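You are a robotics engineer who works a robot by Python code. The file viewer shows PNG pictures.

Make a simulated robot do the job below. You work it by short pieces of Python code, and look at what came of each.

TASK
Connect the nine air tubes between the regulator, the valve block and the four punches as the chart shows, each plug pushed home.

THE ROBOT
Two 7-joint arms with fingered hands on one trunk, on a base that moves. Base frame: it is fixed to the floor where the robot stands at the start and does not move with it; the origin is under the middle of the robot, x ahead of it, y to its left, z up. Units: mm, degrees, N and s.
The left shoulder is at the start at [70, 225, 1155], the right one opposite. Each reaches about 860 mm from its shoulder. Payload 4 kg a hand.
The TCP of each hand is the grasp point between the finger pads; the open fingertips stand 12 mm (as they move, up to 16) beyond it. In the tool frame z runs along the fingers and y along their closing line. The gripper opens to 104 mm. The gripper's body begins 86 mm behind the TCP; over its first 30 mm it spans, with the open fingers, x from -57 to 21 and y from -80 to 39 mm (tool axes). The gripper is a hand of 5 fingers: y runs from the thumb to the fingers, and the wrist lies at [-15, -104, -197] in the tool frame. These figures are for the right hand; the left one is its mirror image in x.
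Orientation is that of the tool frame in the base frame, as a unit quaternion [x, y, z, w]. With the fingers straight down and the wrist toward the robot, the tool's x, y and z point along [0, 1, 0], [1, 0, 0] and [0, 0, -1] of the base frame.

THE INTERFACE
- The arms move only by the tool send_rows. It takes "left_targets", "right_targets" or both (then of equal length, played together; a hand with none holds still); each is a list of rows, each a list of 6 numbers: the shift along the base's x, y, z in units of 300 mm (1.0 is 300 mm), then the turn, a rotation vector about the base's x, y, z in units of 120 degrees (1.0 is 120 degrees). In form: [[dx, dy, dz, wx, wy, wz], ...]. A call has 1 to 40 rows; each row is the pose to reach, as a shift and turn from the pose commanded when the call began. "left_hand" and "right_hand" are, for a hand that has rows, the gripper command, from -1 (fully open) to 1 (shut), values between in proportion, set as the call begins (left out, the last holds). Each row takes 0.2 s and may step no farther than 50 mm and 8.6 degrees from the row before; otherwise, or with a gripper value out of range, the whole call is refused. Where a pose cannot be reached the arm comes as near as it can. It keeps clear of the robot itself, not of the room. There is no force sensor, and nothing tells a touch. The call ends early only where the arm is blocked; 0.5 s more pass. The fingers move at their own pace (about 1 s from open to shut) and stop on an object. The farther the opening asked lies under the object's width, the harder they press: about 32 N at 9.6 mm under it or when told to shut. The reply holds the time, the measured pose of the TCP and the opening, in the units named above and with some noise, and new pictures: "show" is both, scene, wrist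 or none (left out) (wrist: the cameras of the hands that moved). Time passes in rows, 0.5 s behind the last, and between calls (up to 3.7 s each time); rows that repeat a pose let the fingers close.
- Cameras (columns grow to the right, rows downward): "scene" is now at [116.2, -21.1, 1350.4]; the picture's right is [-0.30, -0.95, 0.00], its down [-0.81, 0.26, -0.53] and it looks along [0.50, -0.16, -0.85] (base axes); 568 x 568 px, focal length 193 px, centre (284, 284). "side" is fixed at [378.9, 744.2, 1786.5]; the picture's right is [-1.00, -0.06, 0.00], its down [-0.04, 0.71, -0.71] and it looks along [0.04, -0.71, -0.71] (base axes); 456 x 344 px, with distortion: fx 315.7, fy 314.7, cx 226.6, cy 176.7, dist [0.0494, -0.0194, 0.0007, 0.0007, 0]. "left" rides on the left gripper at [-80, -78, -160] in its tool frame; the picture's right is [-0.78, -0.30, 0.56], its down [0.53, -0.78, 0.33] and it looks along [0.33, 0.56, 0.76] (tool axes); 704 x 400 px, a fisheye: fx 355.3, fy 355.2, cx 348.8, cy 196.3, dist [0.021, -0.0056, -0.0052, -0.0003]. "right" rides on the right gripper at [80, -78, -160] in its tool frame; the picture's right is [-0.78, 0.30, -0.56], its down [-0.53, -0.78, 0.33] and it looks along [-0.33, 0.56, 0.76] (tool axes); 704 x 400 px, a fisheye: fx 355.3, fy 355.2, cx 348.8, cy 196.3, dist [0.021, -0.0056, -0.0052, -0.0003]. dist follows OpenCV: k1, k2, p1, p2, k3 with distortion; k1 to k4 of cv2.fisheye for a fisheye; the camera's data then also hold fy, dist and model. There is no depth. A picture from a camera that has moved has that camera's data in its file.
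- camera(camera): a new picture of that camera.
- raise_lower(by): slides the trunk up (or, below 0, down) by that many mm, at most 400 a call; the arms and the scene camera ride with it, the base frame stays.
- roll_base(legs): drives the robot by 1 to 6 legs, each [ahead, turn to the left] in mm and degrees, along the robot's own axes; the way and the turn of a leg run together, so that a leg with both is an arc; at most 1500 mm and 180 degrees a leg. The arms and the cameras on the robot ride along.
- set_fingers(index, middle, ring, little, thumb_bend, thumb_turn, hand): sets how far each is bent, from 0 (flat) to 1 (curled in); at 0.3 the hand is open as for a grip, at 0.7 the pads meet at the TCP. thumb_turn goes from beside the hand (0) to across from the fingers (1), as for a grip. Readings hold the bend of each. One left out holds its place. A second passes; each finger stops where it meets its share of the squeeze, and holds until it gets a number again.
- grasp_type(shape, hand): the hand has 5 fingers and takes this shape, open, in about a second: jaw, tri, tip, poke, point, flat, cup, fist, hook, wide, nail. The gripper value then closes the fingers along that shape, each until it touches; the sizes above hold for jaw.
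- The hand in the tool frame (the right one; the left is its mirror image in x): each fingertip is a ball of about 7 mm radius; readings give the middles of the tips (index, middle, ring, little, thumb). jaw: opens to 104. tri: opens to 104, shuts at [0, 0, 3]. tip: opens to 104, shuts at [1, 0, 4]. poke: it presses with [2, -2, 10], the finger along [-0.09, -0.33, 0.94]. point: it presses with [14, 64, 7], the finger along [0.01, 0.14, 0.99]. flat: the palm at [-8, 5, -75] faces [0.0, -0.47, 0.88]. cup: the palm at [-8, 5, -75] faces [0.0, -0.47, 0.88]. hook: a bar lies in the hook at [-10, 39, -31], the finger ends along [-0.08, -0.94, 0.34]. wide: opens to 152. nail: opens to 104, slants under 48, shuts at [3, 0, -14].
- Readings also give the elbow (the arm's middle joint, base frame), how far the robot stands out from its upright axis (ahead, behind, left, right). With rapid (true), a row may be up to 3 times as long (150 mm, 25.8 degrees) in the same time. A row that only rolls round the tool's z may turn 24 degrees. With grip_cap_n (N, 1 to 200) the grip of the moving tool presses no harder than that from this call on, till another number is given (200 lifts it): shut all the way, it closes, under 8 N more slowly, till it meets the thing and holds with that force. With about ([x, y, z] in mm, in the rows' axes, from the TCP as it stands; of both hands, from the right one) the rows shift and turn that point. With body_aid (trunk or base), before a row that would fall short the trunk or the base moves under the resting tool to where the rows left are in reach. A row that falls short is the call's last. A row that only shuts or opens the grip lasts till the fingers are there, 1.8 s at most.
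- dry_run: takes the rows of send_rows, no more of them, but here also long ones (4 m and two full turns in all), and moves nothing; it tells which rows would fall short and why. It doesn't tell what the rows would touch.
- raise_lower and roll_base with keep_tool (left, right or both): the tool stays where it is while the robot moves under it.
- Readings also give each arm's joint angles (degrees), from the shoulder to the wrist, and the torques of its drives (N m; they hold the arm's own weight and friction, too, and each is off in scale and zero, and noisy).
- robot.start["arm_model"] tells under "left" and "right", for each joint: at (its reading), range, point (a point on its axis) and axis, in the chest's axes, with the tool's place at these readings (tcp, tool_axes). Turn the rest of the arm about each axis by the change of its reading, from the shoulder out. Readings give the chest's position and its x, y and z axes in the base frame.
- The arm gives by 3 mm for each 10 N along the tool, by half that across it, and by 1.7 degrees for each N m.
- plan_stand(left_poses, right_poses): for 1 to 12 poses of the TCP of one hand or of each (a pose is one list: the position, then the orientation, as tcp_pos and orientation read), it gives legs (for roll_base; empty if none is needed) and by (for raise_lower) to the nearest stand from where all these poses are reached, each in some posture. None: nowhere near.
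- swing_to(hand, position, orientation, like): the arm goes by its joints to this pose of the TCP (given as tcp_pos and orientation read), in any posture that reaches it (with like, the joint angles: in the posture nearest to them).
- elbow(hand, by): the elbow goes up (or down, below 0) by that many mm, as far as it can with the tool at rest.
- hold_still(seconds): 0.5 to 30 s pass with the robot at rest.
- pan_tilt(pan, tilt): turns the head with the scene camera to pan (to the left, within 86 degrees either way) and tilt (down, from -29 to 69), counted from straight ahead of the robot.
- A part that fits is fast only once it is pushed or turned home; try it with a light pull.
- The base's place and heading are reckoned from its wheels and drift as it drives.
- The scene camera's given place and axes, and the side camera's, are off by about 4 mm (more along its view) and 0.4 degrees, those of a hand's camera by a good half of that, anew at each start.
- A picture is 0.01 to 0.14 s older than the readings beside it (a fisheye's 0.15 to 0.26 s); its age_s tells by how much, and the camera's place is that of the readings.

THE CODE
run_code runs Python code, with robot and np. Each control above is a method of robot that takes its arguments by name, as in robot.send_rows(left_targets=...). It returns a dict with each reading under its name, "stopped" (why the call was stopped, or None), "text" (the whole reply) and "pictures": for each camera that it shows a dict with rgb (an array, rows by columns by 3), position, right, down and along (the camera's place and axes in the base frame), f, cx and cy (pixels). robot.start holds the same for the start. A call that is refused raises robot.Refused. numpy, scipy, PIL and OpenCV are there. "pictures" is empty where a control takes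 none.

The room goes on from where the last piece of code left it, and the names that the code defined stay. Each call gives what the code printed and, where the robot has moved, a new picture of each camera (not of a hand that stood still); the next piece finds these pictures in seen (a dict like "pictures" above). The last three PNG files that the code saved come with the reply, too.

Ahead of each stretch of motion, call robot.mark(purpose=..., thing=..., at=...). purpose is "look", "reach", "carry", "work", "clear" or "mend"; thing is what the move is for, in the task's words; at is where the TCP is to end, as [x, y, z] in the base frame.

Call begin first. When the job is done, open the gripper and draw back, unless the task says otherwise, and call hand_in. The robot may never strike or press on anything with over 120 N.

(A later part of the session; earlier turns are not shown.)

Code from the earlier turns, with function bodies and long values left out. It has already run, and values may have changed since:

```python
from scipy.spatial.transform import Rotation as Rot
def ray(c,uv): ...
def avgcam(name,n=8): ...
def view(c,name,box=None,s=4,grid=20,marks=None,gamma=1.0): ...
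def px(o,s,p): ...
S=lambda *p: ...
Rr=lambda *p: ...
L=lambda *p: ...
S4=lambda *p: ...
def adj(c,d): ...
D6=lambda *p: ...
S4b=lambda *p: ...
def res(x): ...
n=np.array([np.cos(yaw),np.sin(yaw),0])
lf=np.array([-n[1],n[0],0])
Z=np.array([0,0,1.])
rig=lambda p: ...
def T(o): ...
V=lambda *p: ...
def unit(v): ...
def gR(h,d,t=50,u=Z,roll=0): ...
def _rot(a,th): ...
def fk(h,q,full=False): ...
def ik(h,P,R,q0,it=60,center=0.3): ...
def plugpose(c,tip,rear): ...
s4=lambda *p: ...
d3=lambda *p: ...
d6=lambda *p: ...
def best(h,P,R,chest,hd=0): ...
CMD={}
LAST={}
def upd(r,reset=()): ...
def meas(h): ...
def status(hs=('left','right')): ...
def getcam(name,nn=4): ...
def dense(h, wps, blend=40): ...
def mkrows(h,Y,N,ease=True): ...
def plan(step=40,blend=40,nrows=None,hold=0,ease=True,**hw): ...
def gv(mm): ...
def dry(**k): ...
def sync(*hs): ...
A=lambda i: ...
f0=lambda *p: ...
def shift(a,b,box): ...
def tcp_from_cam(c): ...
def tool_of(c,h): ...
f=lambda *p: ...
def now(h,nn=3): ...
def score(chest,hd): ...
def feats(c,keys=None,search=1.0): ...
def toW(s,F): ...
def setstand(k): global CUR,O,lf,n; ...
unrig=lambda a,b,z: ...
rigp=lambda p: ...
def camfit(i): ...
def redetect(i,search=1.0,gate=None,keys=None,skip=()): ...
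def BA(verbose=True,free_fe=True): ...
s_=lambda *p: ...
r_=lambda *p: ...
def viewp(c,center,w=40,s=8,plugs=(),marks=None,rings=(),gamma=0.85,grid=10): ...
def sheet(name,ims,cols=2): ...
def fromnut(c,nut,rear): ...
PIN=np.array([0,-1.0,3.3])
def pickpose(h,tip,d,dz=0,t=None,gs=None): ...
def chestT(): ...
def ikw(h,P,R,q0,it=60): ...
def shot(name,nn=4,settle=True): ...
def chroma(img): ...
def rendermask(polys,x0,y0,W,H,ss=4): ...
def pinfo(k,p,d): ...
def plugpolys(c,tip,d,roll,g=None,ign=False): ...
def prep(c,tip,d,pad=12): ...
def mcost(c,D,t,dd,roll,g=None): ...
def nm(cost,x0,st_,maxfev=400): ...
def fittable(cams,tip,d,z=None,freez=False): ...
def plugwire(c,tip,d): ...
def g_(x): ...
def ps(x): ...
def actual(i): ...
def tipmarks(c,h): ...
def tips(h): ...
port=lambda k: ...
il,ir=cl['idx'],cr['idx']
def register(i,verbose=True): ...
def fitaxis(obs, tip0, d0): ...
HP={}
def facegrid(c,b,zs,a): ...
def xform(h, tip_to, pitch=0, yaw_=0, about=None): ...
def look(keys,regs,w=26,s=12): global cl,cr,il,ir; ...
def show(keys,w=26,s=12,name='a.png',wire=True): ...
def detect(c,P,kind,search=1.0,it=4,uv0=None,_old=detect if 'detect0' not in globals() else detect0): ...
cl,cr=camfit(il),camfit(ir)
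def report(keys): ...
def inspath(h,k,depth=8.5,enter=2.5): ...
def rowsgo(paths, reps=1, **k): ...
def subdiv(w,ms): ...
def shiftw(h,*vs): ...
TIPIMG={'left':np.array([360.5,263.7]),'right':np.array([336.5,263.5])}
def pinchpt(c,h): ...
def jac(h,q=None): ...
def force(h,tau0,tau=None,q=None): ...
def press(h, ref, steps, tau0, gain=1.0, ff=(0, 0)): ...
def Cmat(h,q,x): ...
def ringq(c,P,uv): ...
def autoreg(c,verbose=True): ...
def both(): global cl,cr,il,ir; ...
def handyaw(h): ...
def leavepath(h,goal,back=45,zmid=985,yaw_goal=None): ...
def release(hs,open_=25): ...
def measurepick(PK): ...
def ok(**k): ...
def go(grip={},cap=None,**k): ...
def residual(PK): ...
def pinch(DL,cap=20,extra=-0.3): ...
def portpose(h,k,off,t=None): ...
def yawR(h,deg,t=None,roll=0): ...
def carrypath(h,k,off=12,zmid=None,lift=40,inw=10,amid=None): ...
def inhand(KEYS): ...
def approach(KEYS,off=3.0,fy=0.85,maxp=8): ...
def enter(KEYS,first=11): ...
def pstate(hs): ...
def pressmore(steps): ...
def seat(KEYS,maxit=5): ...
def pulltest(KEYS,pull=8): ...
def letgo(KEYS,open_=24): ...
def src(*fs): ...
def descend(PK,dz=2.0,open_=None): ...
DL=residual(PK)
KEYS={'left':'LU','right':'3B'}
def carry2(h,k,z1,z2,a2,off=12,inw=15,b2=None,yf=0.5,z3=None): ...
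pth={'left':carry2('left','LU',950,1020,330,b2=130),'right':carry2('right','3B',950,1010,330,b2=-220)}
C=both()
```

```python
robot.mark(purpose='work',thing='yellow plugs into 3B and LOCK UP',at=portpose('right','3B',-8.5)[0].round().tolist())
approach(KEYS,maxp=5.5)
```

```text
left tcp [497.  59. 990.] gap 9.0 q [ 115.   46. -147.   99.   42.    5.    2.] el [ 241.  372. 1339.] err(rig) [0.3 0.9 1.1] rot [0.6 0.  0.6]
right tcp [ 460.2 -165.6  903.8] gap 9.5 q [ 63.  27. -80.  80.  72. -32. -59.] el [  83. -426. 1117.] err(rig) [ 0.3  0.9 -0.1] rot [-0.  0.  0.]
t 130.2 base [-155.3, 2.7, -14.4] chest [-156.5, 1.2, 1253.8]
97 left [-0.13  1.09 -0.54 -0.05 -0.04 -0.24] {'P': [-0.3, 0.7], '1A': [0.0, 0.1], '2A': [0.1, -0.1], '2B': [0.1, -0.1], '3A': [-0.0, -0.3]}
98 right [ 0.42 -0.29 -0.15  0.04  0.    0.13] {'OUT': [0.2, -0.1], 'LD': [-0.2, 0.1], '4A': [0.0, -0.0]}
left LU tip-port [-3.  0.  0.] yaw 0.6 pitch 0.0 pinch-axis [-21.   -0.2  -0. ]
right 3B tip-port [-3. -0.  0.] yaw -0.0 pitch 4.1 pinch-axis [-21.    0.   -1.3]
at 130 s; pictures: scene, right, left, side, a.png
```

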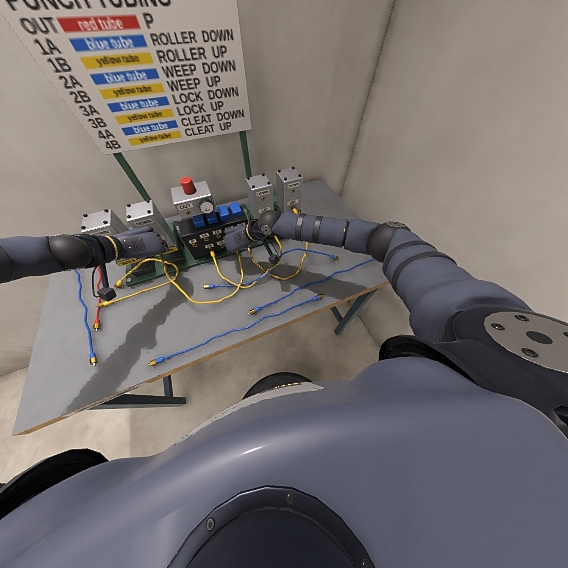

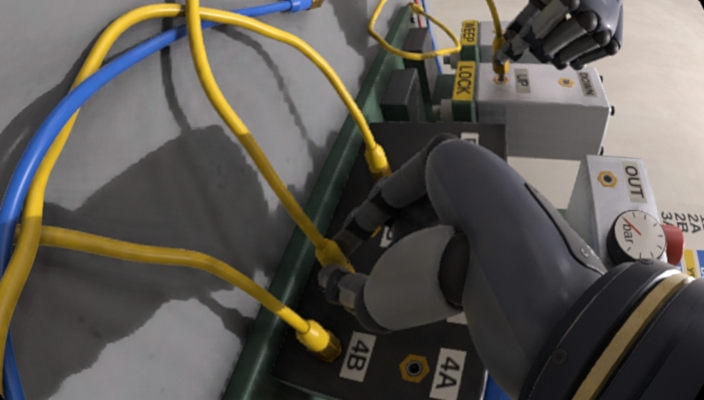

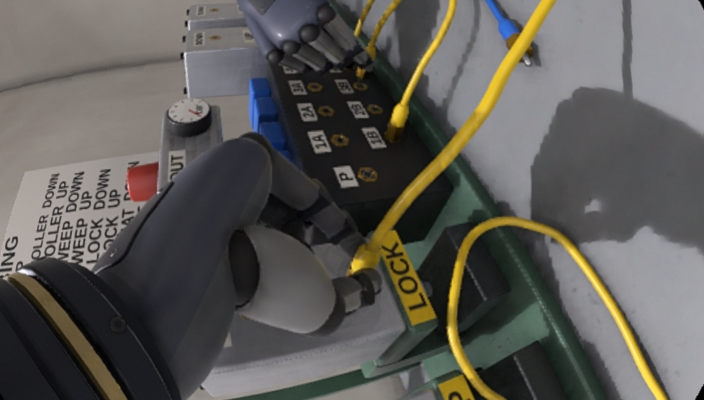

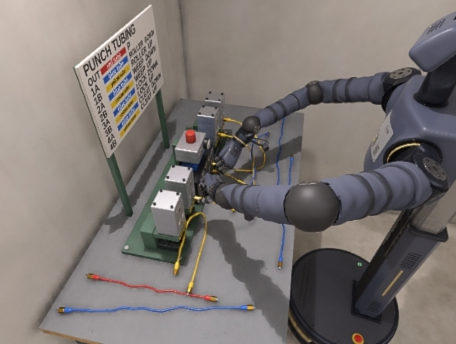

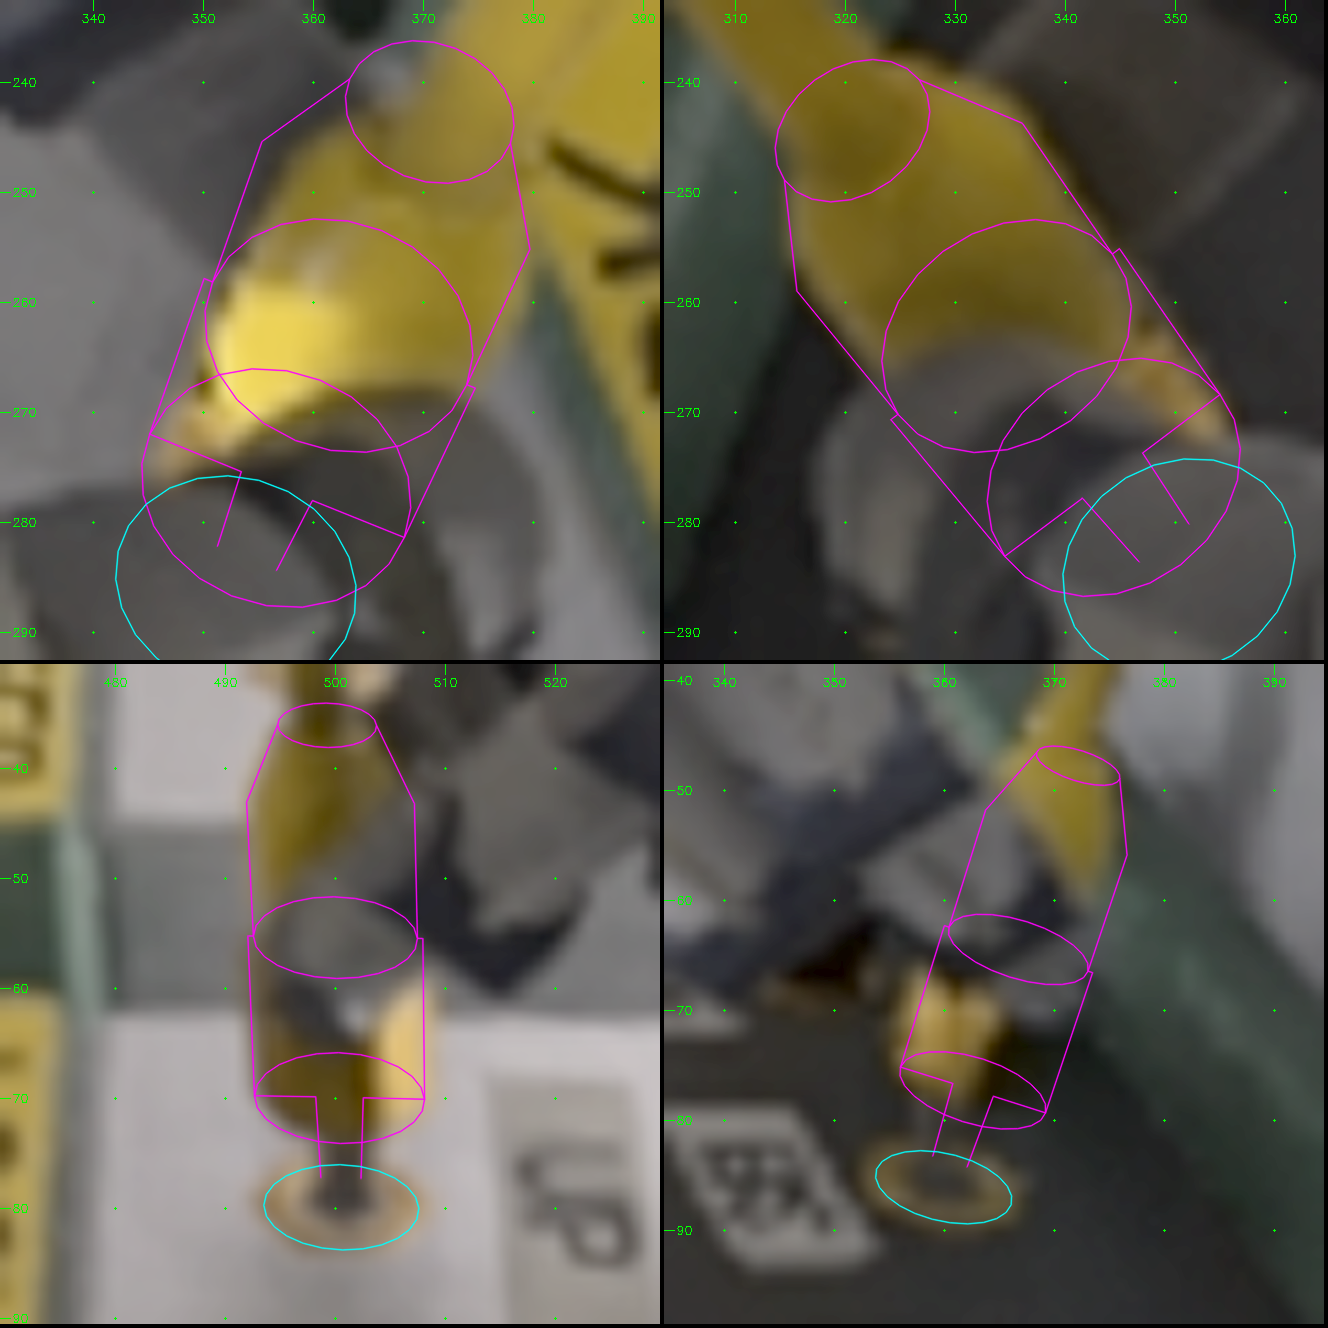

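```python
HP['left']=fitaxis([(cl,45,(372,245),1),(cl,24.7,(361.5,265.3),1.2),(cr,0,(501.3,77.3),.5),(cr,8.5,(501,69.3),.6),(cr,45,(499.3,36),1.2)],*HP['left'])
HP['right']=fitaxis([(cr,45,(320.5,244),1),(cr,24.7,(336,263),1.2),(cl,0,(359.7,83.3),.6),(cl,8.5,(361.5,77),.7),(cl,45,(371,47),1.2)],*HP['right'])
report(KEYS)
enter(KEYS)
def chk(KEYS,dep):
    for h,k in KEYS.items(): HP[h]=(port(k)+dep*n,n)
    both(); show(KEYS)
chk(KEYS,3.3)
```

```text
res [-0.4  0.2  0.7 -0.2  0.2 -0.4  0.1  0.6 -0.2 -0.2]
res [ 0.4  0.4 -0.3 -0.3 -0.3  0.1  0.3 -0.3  0.6  0. ]
left LU tip-port [-2.6  0.9  0.9] yaw -0.1 pitch 1.3 pinch-axis [-20.6   0.9   0.5]
right 3B tip-port [-3.7  0.4  1.5] yaw 0.9 pitch 5.3 pinch-axis [-21.6   0.1  -0.2]
left s 27.2
right s 29.3
left tcp [504.   56.9 989.2] gap 8.9 q [ 114.   44. -147.   97.   42.    7.    3.] el [ 246.  357. 1340.] err(rig) [-6.  -1.8  0.6] rot [0.1 0.  0.2]
right tcp [ 472.9 -168.4  905.9] gap 4.2 q [ 63.  25. -80.  76.  76. -32. -64.] el [  93. -420. 1116.] err(rig) [-1.3  1.3  0.8] rot [-0.1 -0.  -0. ]
t 132.5 base [-155.4, 2.7, -14.4] chest [-157.3, 2.8, 1255.1]
  left cmd [10.7  1.7 -1.1] meas [ 4.6 -0.1 -0.5] F [10.1  0.9 -0.3] gap 8.9 [ -1.7   8.8   3.7  -1.9 -11.7   2.3]
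  right cmd [10.7 -2.2  0.1] meas [ 9.4 -0.9  0.9] F [ 1.8  0.8 -2. ] gap 4.2 [ 0.8  9.8  3.5 -0.2 -9.6  2.4]
99 left [ 0.58  0.64 -0.17  0.01 -0.28 -0.16] {'P': [-0.2, 0.6], '1A': [0.2, -0.1], '2A': [0.1, -0.1], '2B': [0.0, -0.1]}
100 right [-0.09 -0.91  0.06  0.04  0.01  0.08] {'P': [1.3, -0.0], 'OUT': [0.2, -0.1], 'LD': [-0.2, 0.0], 'LU': [-0.3, 0.1], '4A': [-0.1, -0.0]}
at 133 s; pictures: scene, right, left, side, a.png
```

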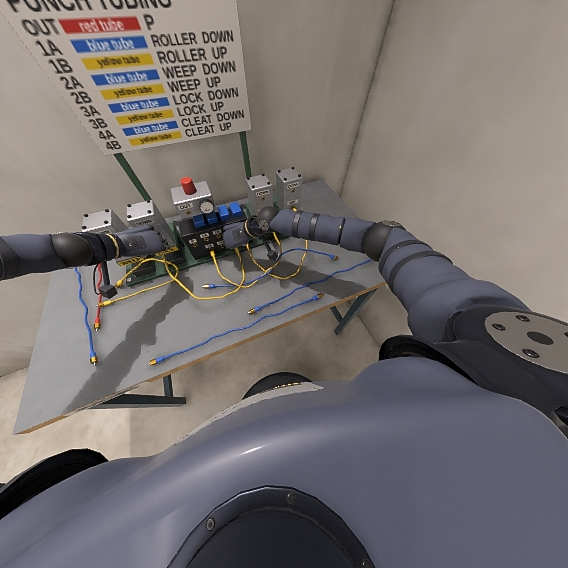

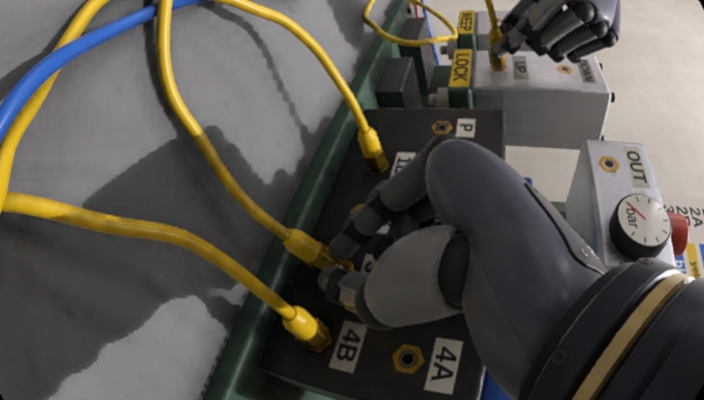

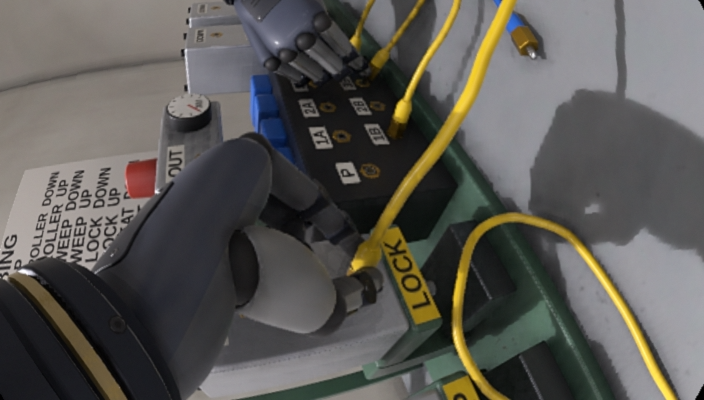

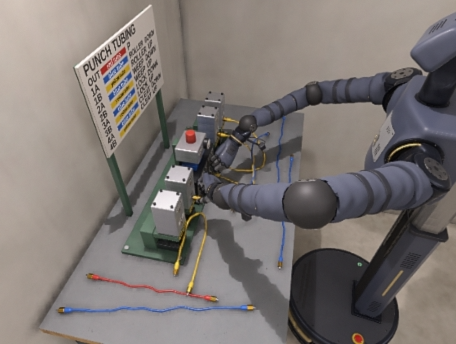

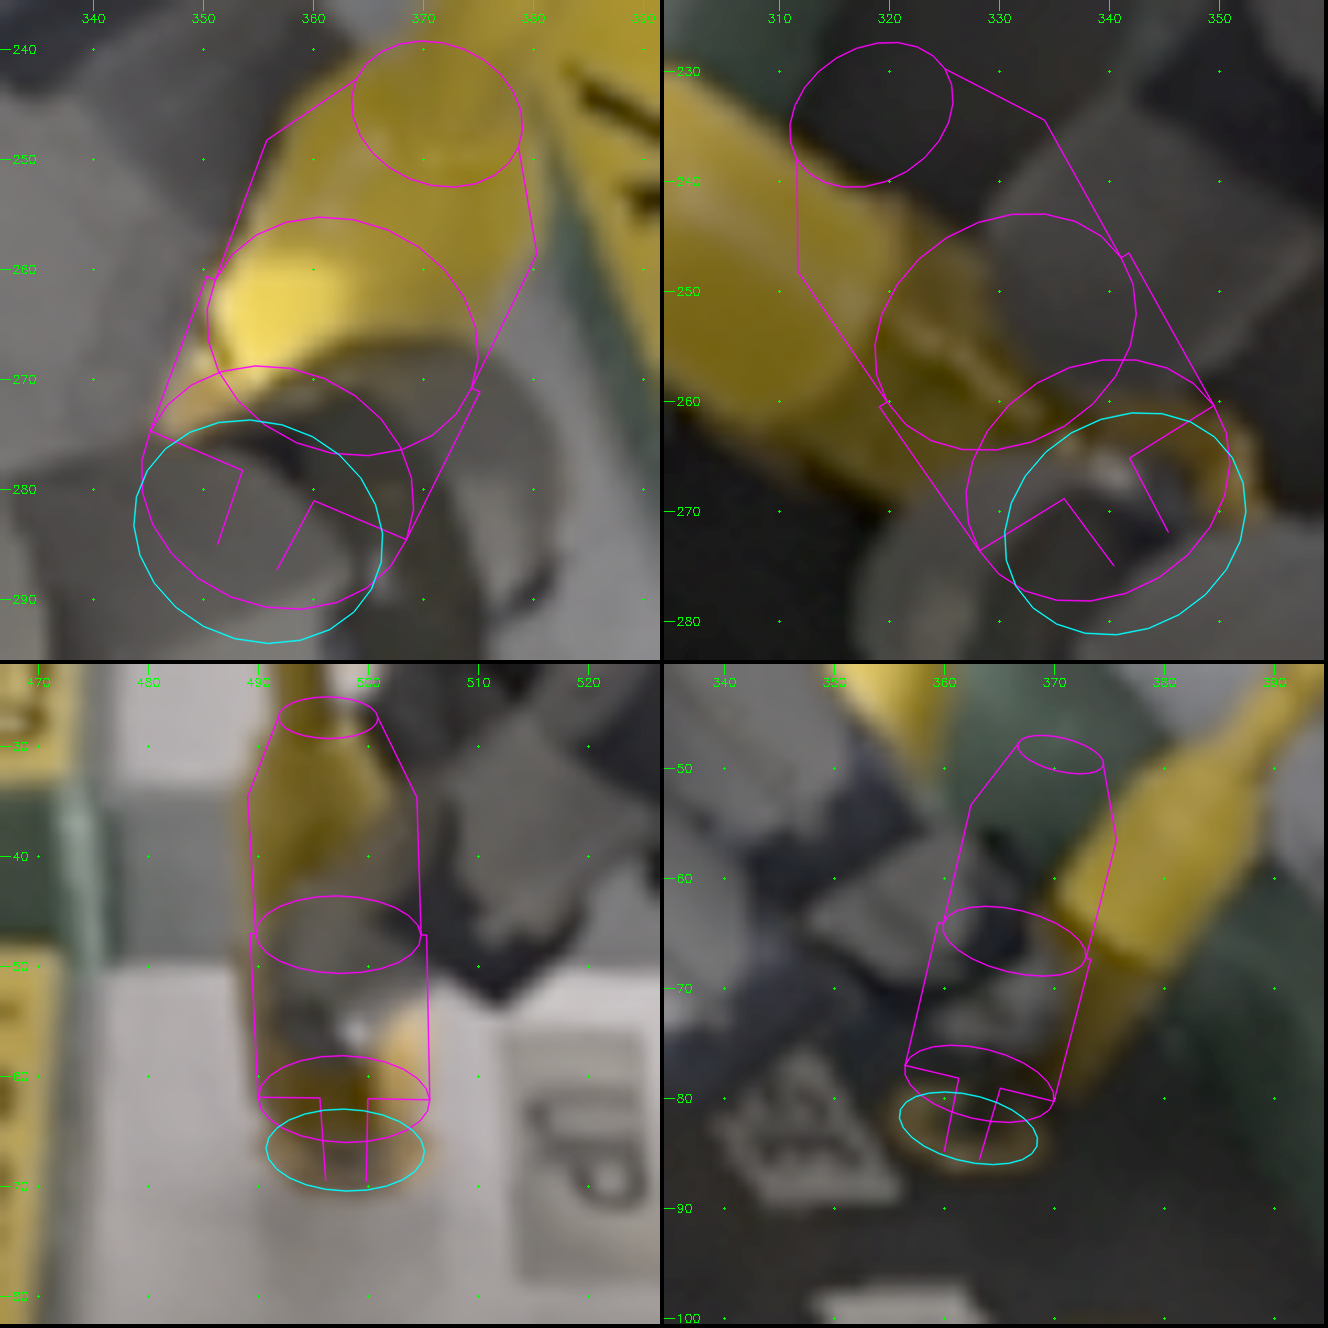

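```python
sheet('a.png',[viewp(cr,(315,252),45,8,rings=[port('3B')],gamma=.6),viewp(cl,(372,66),30,12,rings=[port('3B')],gamma=.5)])
```

```text
at 133 s; pictures: a.png
```

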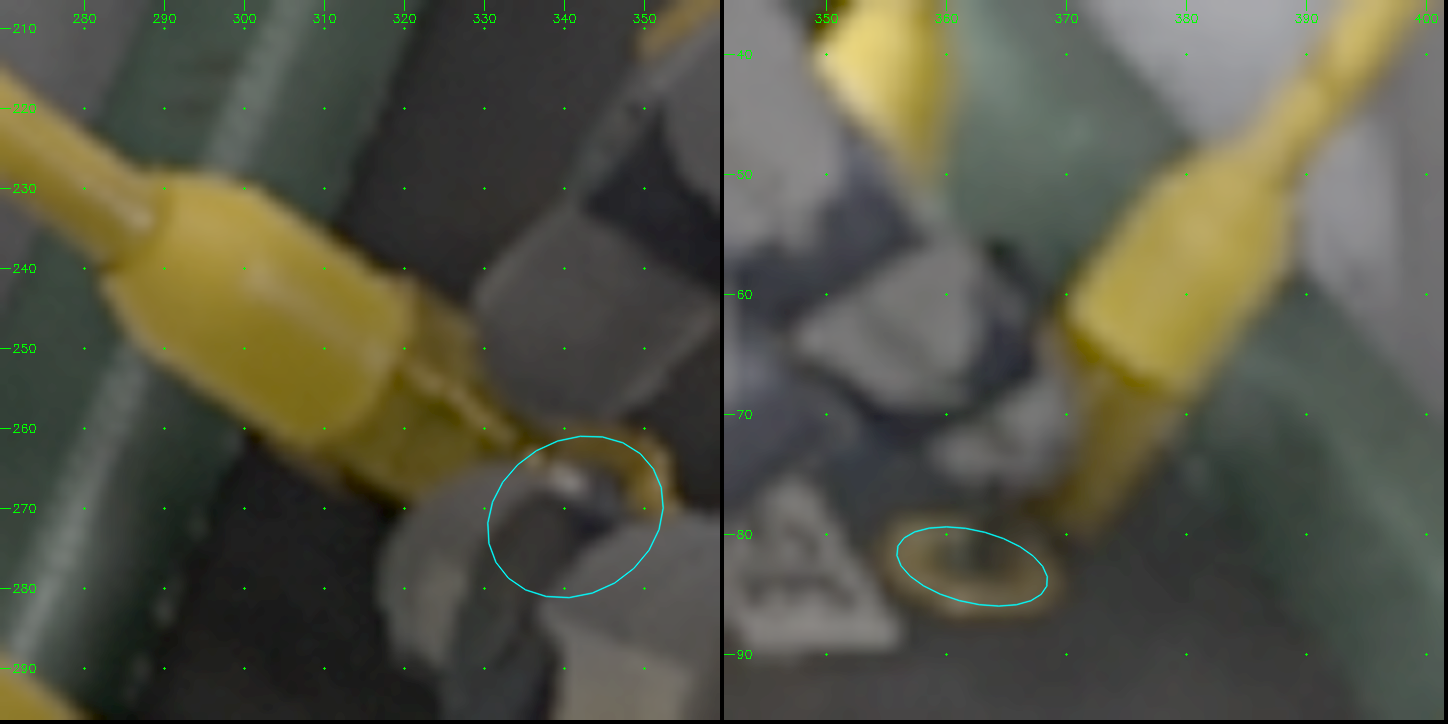

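```python
t,d=fitaxis([(cr,45,(285,234.5),1),(cr,24.7,(311,251),1.2),(cl,24.7,(375,64),.7),(cl,45,(386.5,49),.8),(cr,1,(340,268),2)],*HP['right']); HP['right']=(t,d)
report({'right':'3B'})
P,R=actual(ir); ft=np.array(LAST['right_fingertips'])
for f in ft[[0,4]]: x=P+R@f-t; print(rig(P+R@f-port('3B')).round(1),'s',round(-x@d,1),'off',rig(x-(x@d)*d).round(1))
sheet('a.png',[viewp(cr,(315,252),45,8,[HP['right']],rings=[port('3B')],gamma=.6),viewp(cl,(372,66),30,12,[HP['right']],rings=[port('3B')],gamma=.5)])
```

```text
res [-0.1 -0.   0.7  0.2  0.8 -0.1 -0.  -0.3  0.1  0.3]
right 3B tip-port [-1.   0.7  0. ] yaw 5.1 pitch 26.0 pinch-axis [-17.1  -0.7  -7.9]
[-19.7   6.7   3.7] s 14.6 off [-5.6  7.2 10.1]
[-19.6 -12.7   5.3] s 15.4 off [ -4.8 -12.1  12. ]
at 133 s; pictures: a.png
```

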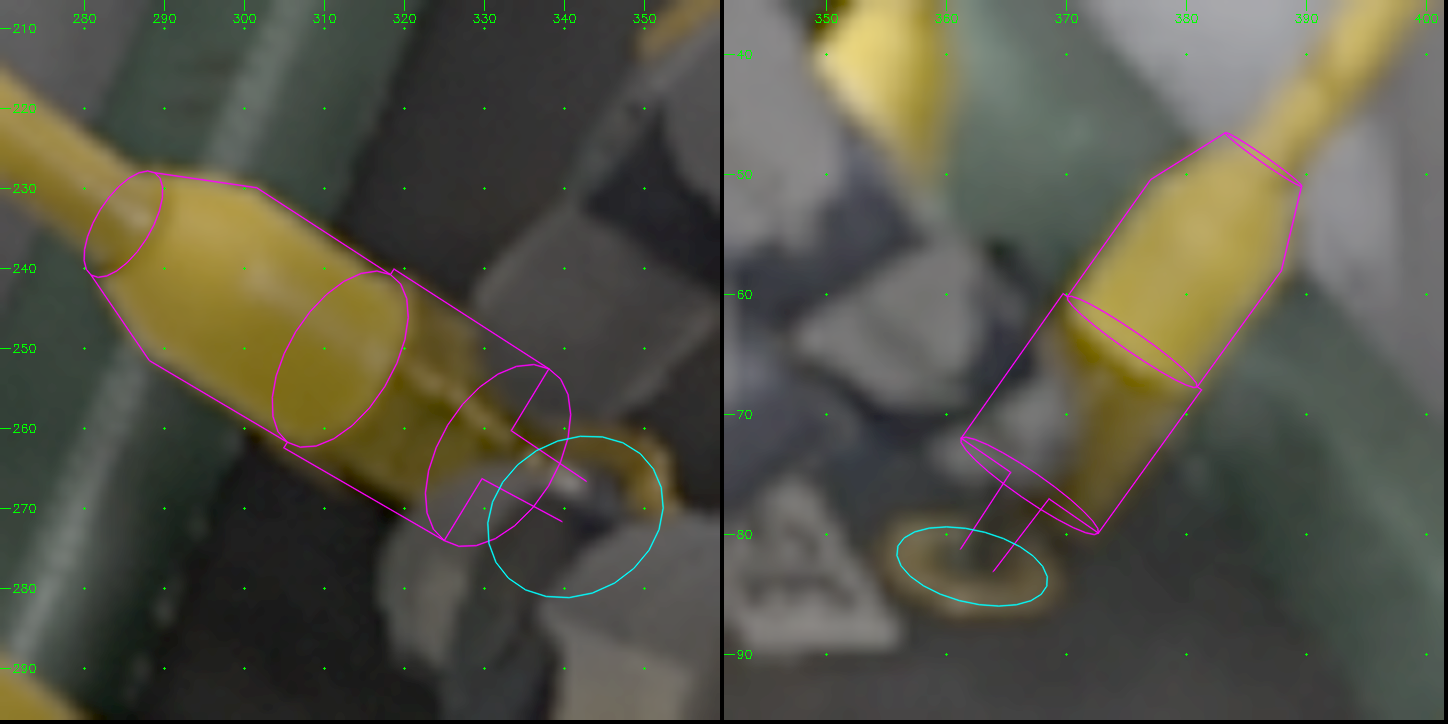

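```python
P,R=actual(ir)
def ontool(c,uv,x0,P,R):
    D=ray(c,uv)@R; o=(c['position']-P)@R; return o+D*((x0-o[0])/D[:,0])[:,None]
TH=ontool(cr,[(330,278),(345,306),(360,322),(385,332),(430,325),(465,305),(375,300),(415,280)],0,P,R); print(TH.round())
IX=ontool(cr,[(342,245),(360,210),(385,175),(435,135),(450,160)],3,P,R); print(IX.round())
print(LAST['right_fingertips'])
t,d=HP['right']
for roll in (-20,20):
    Rg=gR('right',d,36,roll=roll); Pg=t-29*d-Rg@PIN
    print(roll,'thumb',[rig(Pg+Rg@x-port('3B')).round().tolist() for x in TH[1:5]],'cam',rigp(Pg+Rg@np.array([80,-78,-160])).round(),'idx',[rig(Pg+Rg@x-port('3B')).round().tolist() for x in IX[1:4]])
    CMD['right']=(P,R); print(ok(step=12,right=[(Pg,Rg)]))
```

```text
[[  0. -10.   4.]
 [  0. -30. -21.]
 [  0. -39. -37.]
 [  0. -44. -56.]
 [  0. -43. -79.]
 [  0. -37. -92.]
 [  0. -29. -43.]
 [  0. -24. -66.]]
[[  3.   8.  -2.]
 [  3.  29.  -9.]
 [  3.  48. -24.]
 [  3.  57. -62.]
 [  3.  31. -76.]]
[[0.8, 9.8, 3.5], [-8.6, -3.7, -46.7], [-24.7, -7.0, -55.4], [-36.1, -8.1, -62.4], [-0.2, -9.6, 2.4]]
-20 thumb [[-50.0, -24.0, 6.0], [-65.0, -30.0, 16.0], [-82.0, -31.0, 26.0], [-102.0, -25.0, 35.0]] cam [ 304. -151.  911.] idx [[-37.0, 29.0, -19.0], [-49.0, 50.0, -19.0], [-82.0, 66.0, -5.0]]
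(True, 'every row is in reach')
20 thumb [[-40.0, -37.0, -11.0], [-52.0, -51.0, -7.0], [-66.0, -62.0, -1.0], [-86.0, -69.0, 9.0]] cam [ 332. -207.  864.] idx [[-46.0, 23.0, -1.0], [-63.0, 35.0, 12.0], [-96.0, 30.0, 30.0]]
(True, 'every row is in reach')
at 133 s; pictures: scene, side
```

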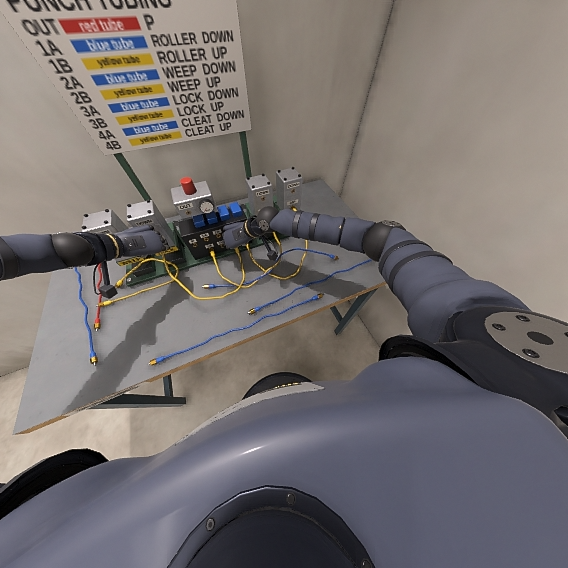

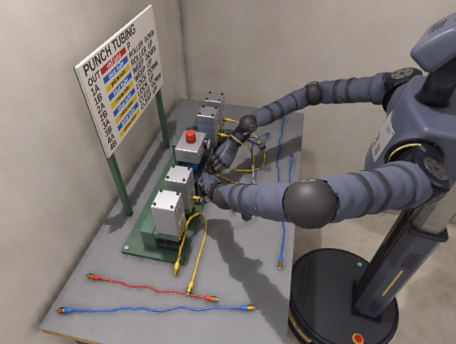

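```python
Rg=gR('right',d,36,roll=-20); Pg=t-29*d-Rg@PIN; CMD['right']=(P,R)
robot.mark(purpose='mend',thing='yellow plug at 3B',at=Pg.round().tolist())
up=unit(Z-(Z@d)*d); u20=Rot.from_rotvec(d*np.radians(-20)).apply(up)
w=subdiv([(P,R),(P-1*n+0.5*lf,R),(Pg+11*u20,Rg),(Pg,Rg)],(1,5,3))[1:]
rowsgo({'right':w},right_hand=gv(25))
both()
sheet('a.png',[viewp(cr,TIPIMG['right'],45,8,[HP['right']],marks=[TIPIMG['right']],rings=[port('3B')],gamma=.6),viewp(cl,t-22*d,30,12,[HP['right']],rings=[port('3B')],gamma=.5)])
```

```text
right tcp [ 465.8 -165.3  885.4] gap 24.4 q [ 51.  23. -78.  86.  14. -35. -39.] el [  63. -404. 1064.] err(rig) [ 0.2 -2.3 -1.6] rot [ 0.3  0.2 -0. ]
t 134.9 base [-155.3, 2.7, -14.4] chest [-157.0, 3.1, 1255.6]
101 left [ 0.07  2.96  0.08  0.06 -0.06 -0.3 ] {'P': [-0.3, 0.3], '1A': [0.2, 0.0], '2A': [0.1, -0.0], '2B': [-0.1, 0.0], '3A': [0.2, 0.0], '4A': [-0.0, -0.2]}
102 right [-0.2   0.47  0.19  0.1   0.08 -0.08] {'LD': [-0.0, 0.1]}
at 135 s; pictures: scene, right, side, a.png
```

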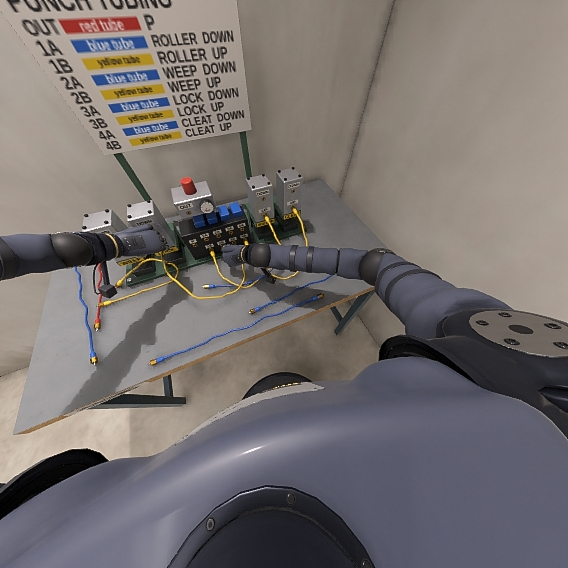

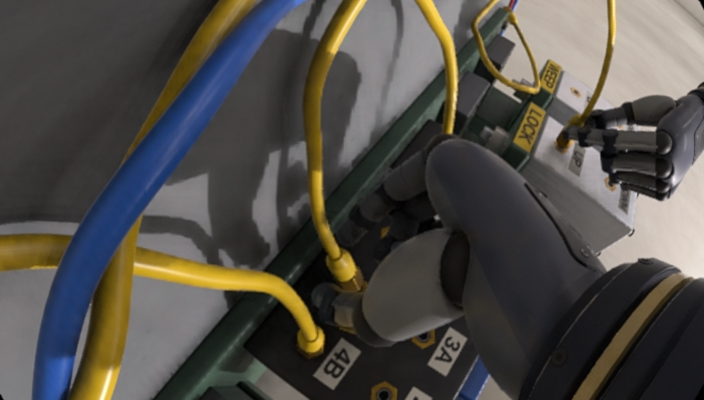

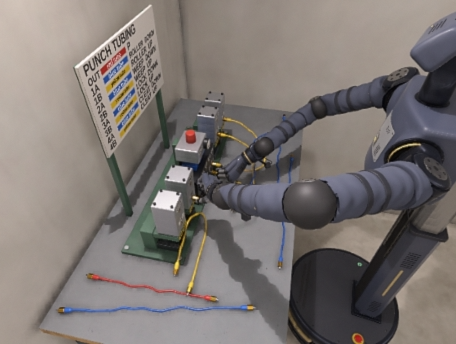

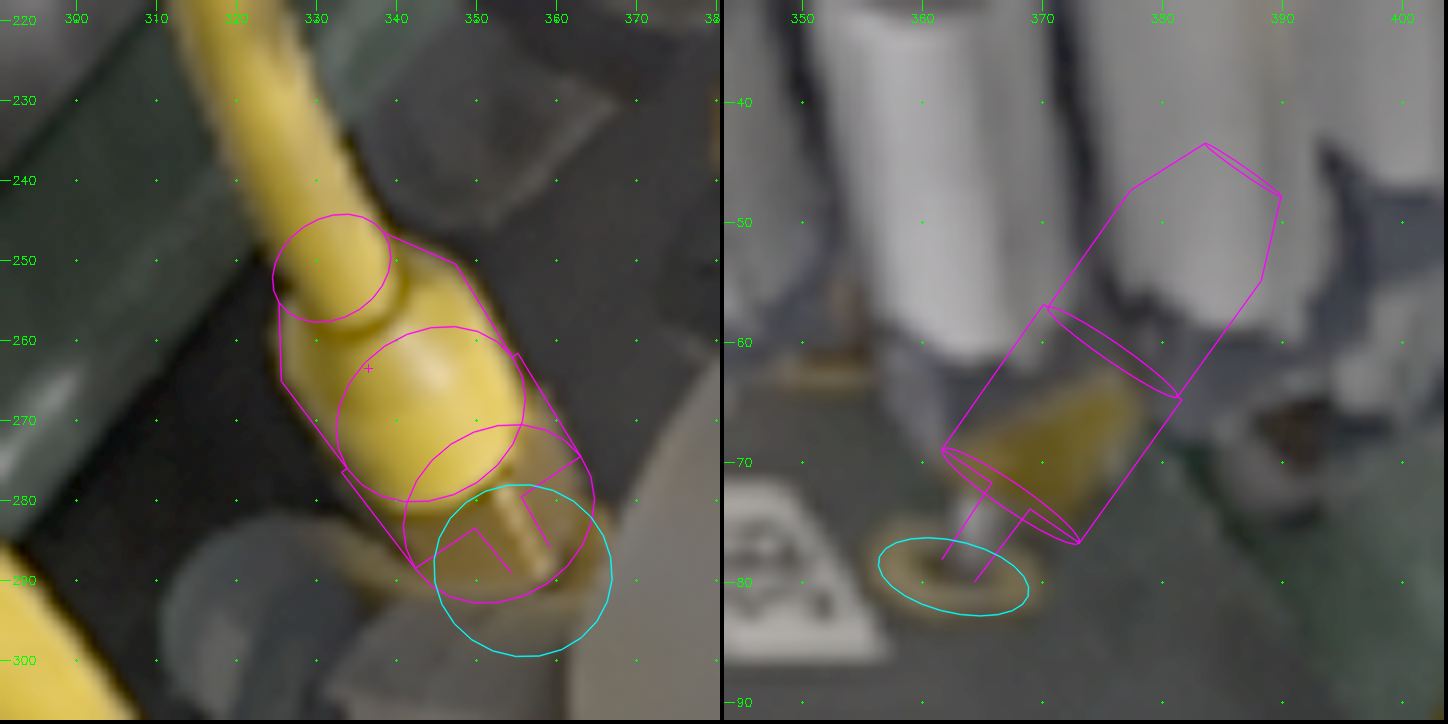

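```python
t,d=fitaxis([(cr,45,(333,252.3),.7),(cr,24.7,(344,270),.8),(cr,8.5,(352.7,282.3),1.2),(cl,0,(363,79),.8),(cl,8.5,(366,73),.7)],*HP['right']); HP['right']=(t,d)
report({'right':'3B'})
P,R=actual(ir); ft=np.array(LAST['right_fingertips']); g=pinchpt(cr,'right'); print('pinch->plug (tool)',((t-29*d-g)@R).round(1), 'plugframe', [round(v@(t-29*d-g),1) for v in (d,R[:,1],np.cross(d,R[:,1]))])
for f in ft[[0,4]]: x=P+R@f-t; print(f,'s',round(-x@d,1),'y',round(x@R[:,1],1),'up',round(x@np.cross(d,R[:,1]),1))
pstate(['left'])
sheet('a.png',[viewp(cr,TIPIMG['right'],45,8,[HP['right']],marks=[TIPIMG['right']],rings=[port('3B')],gamma=.6),viewp(cl,t-22*d,30,12,[HP['right']],rings=[port('3B')],gamma=.5)])
```

```text
res [-0.2 -0.1  0.6  0.4 -0.1  0.3 -0.5  0.2  1.3 -0.1]
right 3B tip-port [-0.5  0.1  0.2] yaw 4.5 pitch 25.2 pinch-axis [-16.8  -1.2  -7.5]
pinch->plug (tool) [-3.  -0.9 -1.9] plugframe [1.3, -0.9, 3.4]
[-0.4 20.7  4.9] s 29.2 y 22.9 up -4.5
[  0.  -21.1   2.4] s 31.0 y -18.9 up -2.7
  left cmd [10.7  1.7 -1.1] meas [ 5.2  0.1 -1.2] F [12.2 -2.1 -2.3] gap 9.0 [ -1.7   8.8   3.7  -1.4 -13.1   2. ]
at 135 s; pictures: a.png
```

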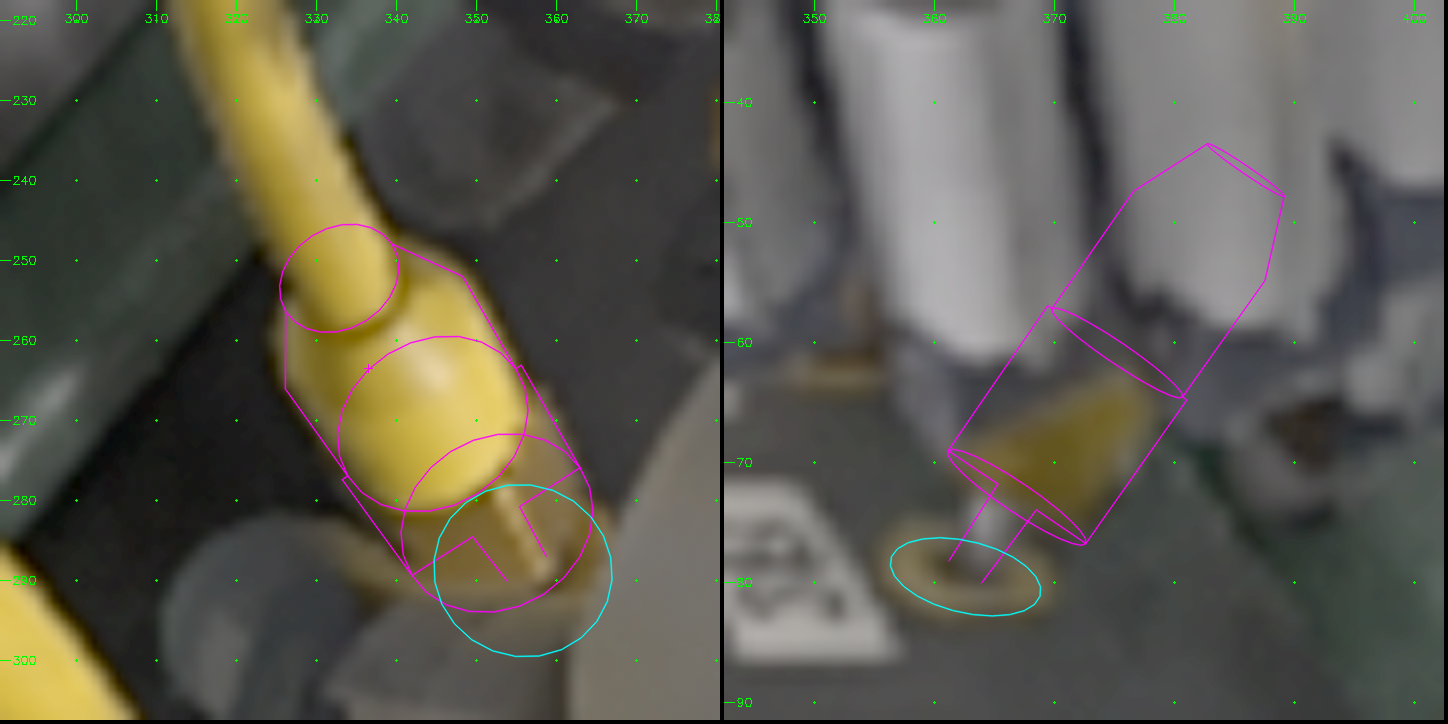

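```python
upv=np.cross(d,R[:,1]); DL={'right':1.2*d-0.9*R[:,1]+3.0*upv}
w={'right':[(CMD['right'][0]+DL['right'],CMD['right'][1])]*4}
rowsgo(w,grip_cap_n=25,right_hand=gv(5))
both(); print(LAST['right_fingertips'][::4])
sheet('a.png',[viewp(cr,TIPIMG['right'],45,8,[HP['right']],marks=[TIPIMG['right']],rings=[port('3B')],gamma=.6),viewp(cl,t-22*d,30,12,[HP['right']],rings=[port('3B')],gamma=.5)])
```

```text
right tcp [ 465.2 -164.4  886.5] gap 8.6 q [ 51.  24. -78.  86.  14. -35. -39.] el [  63. -406. 1064.] err(rig) [-0.3 -1.7 -3.9] rot [ 0.4  0.3 -0. ]
t 136.2 base [-155.3, 2.7, -14.4] chest [-156.9, 2.9, 1255.6]
103 left [ 0.51  1.08 -0.02  0.08 -0.16 -0.16] {'P': [-0.2, 0.8], '1A': [0.2, -0.1], '2A': [0.1, -0.1], '2B': [-0.1, -0.0], '3A': [0.1, -0.2], '4A': [-0.1, 0.2]}
104 right [-0.38  0.08  0.33  0.02  0.17 -0.01] {'LD': [-0.1, 0.0]}
[[1.1, 9.2, 3.4], [-0.2, -12.5, 2.7]]
at 136 s; pictures: scene, right, side, a.png
```

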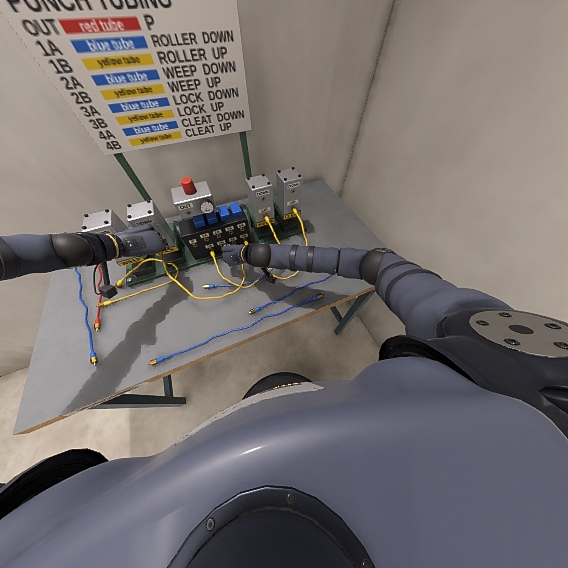

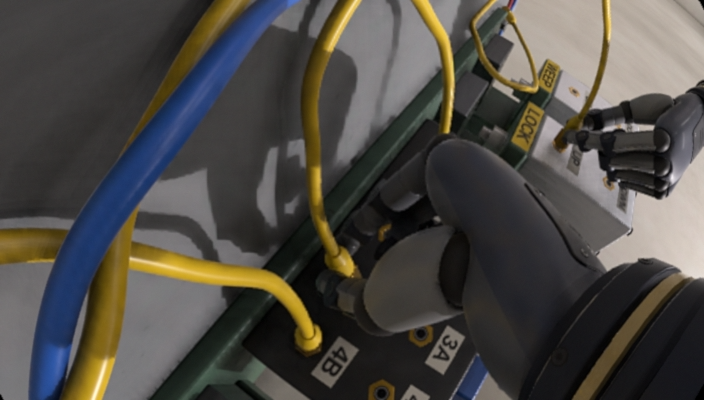

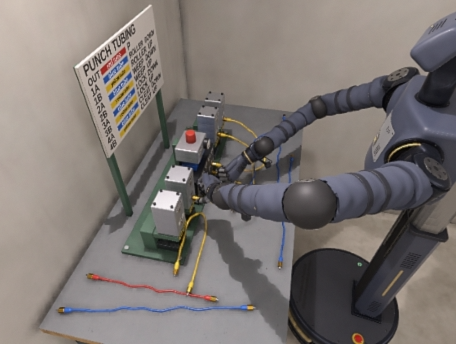

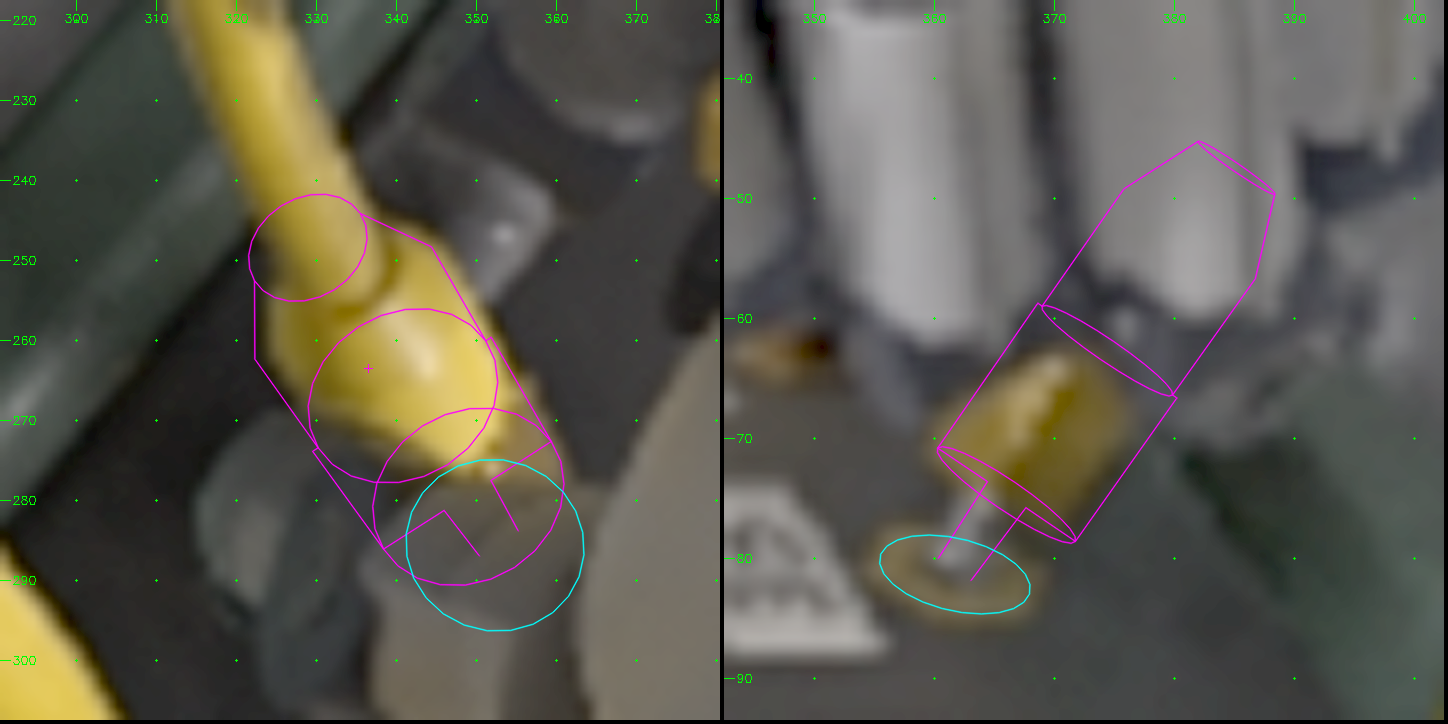

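```python
HP['right']=fitaxis([(cr,45,(331,249.7),.7),(cr,24.7,(342.8,267),.8),(cl,0,(361.7,80),.6),(cl,8.5,(364.3,73.3),.6),(cl,24.7,(371,62.5),1.2)],*HP['right'])
K3={'right':'3B'}; report(K3)
t,d=HP['right']; yw=np.degrees(np.arctan2(d@lf,d@n)); pt=np.degrees(np.arcsin(d[2]))
CMD['right']=meas('right')
w=[xform('right',t+(port('3B')+0.3*n-t)*f,pt*f,-yw*f)[0] for f in np.arange(1,9)/8]
print(ok(step=10,right=w))
hp=xform('right',port('3B')+0.3*n,pt,-yw)[1]
rowsgo({'right':w}); HP['right']=hp
both(); show(K3,name='a.png'); report(K3)
```

```text
res [ 0.1  0.   0.3  0.8 -1.3 -0.1  1.5  0.5  2.1 -0.9]
right 3B tip-port [-2.   0.5  1.6] yaw 5.6 pitch 24.9 pinch-axis [-18.3  -1.1  -6. ]
(True, 'every row is in reach')
right tcp [ 466.  -161.7  899.2] gap 9.4 q [ 65.  18. -81.  77.  55. -49. -49.] el [ 113. -389. 1122.] err(rig) [1.2 0.2 1.1] rot [ 0.1 -0.1  0.3]
t 138.3 base [-155.3, 2.7, -14.4] chest [-157.8, 2.7, 1254.7]
105 left [ 0.45  1.24 -0.03  0.05 -0.18 -0.11] {'P': [-0.2, 0.5], '1A': [0.1, -0.0], '2A': [0.3, -0.1], '2B': [-0.1, -0.2]}
106 right [-0.18 -0.49  0.45 -0.01  0.13  0.07] {'OUT': [0.0, -0.1], 'LD': [-0.1, 0.0]}
right 3B tip-port [0.3 0.  0. ] yaw -0.5 pitch 0.1 pinch-axis [-17.7   0.2  -0. ]
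at 139 s; pictures: scene, right, side, a.png
```

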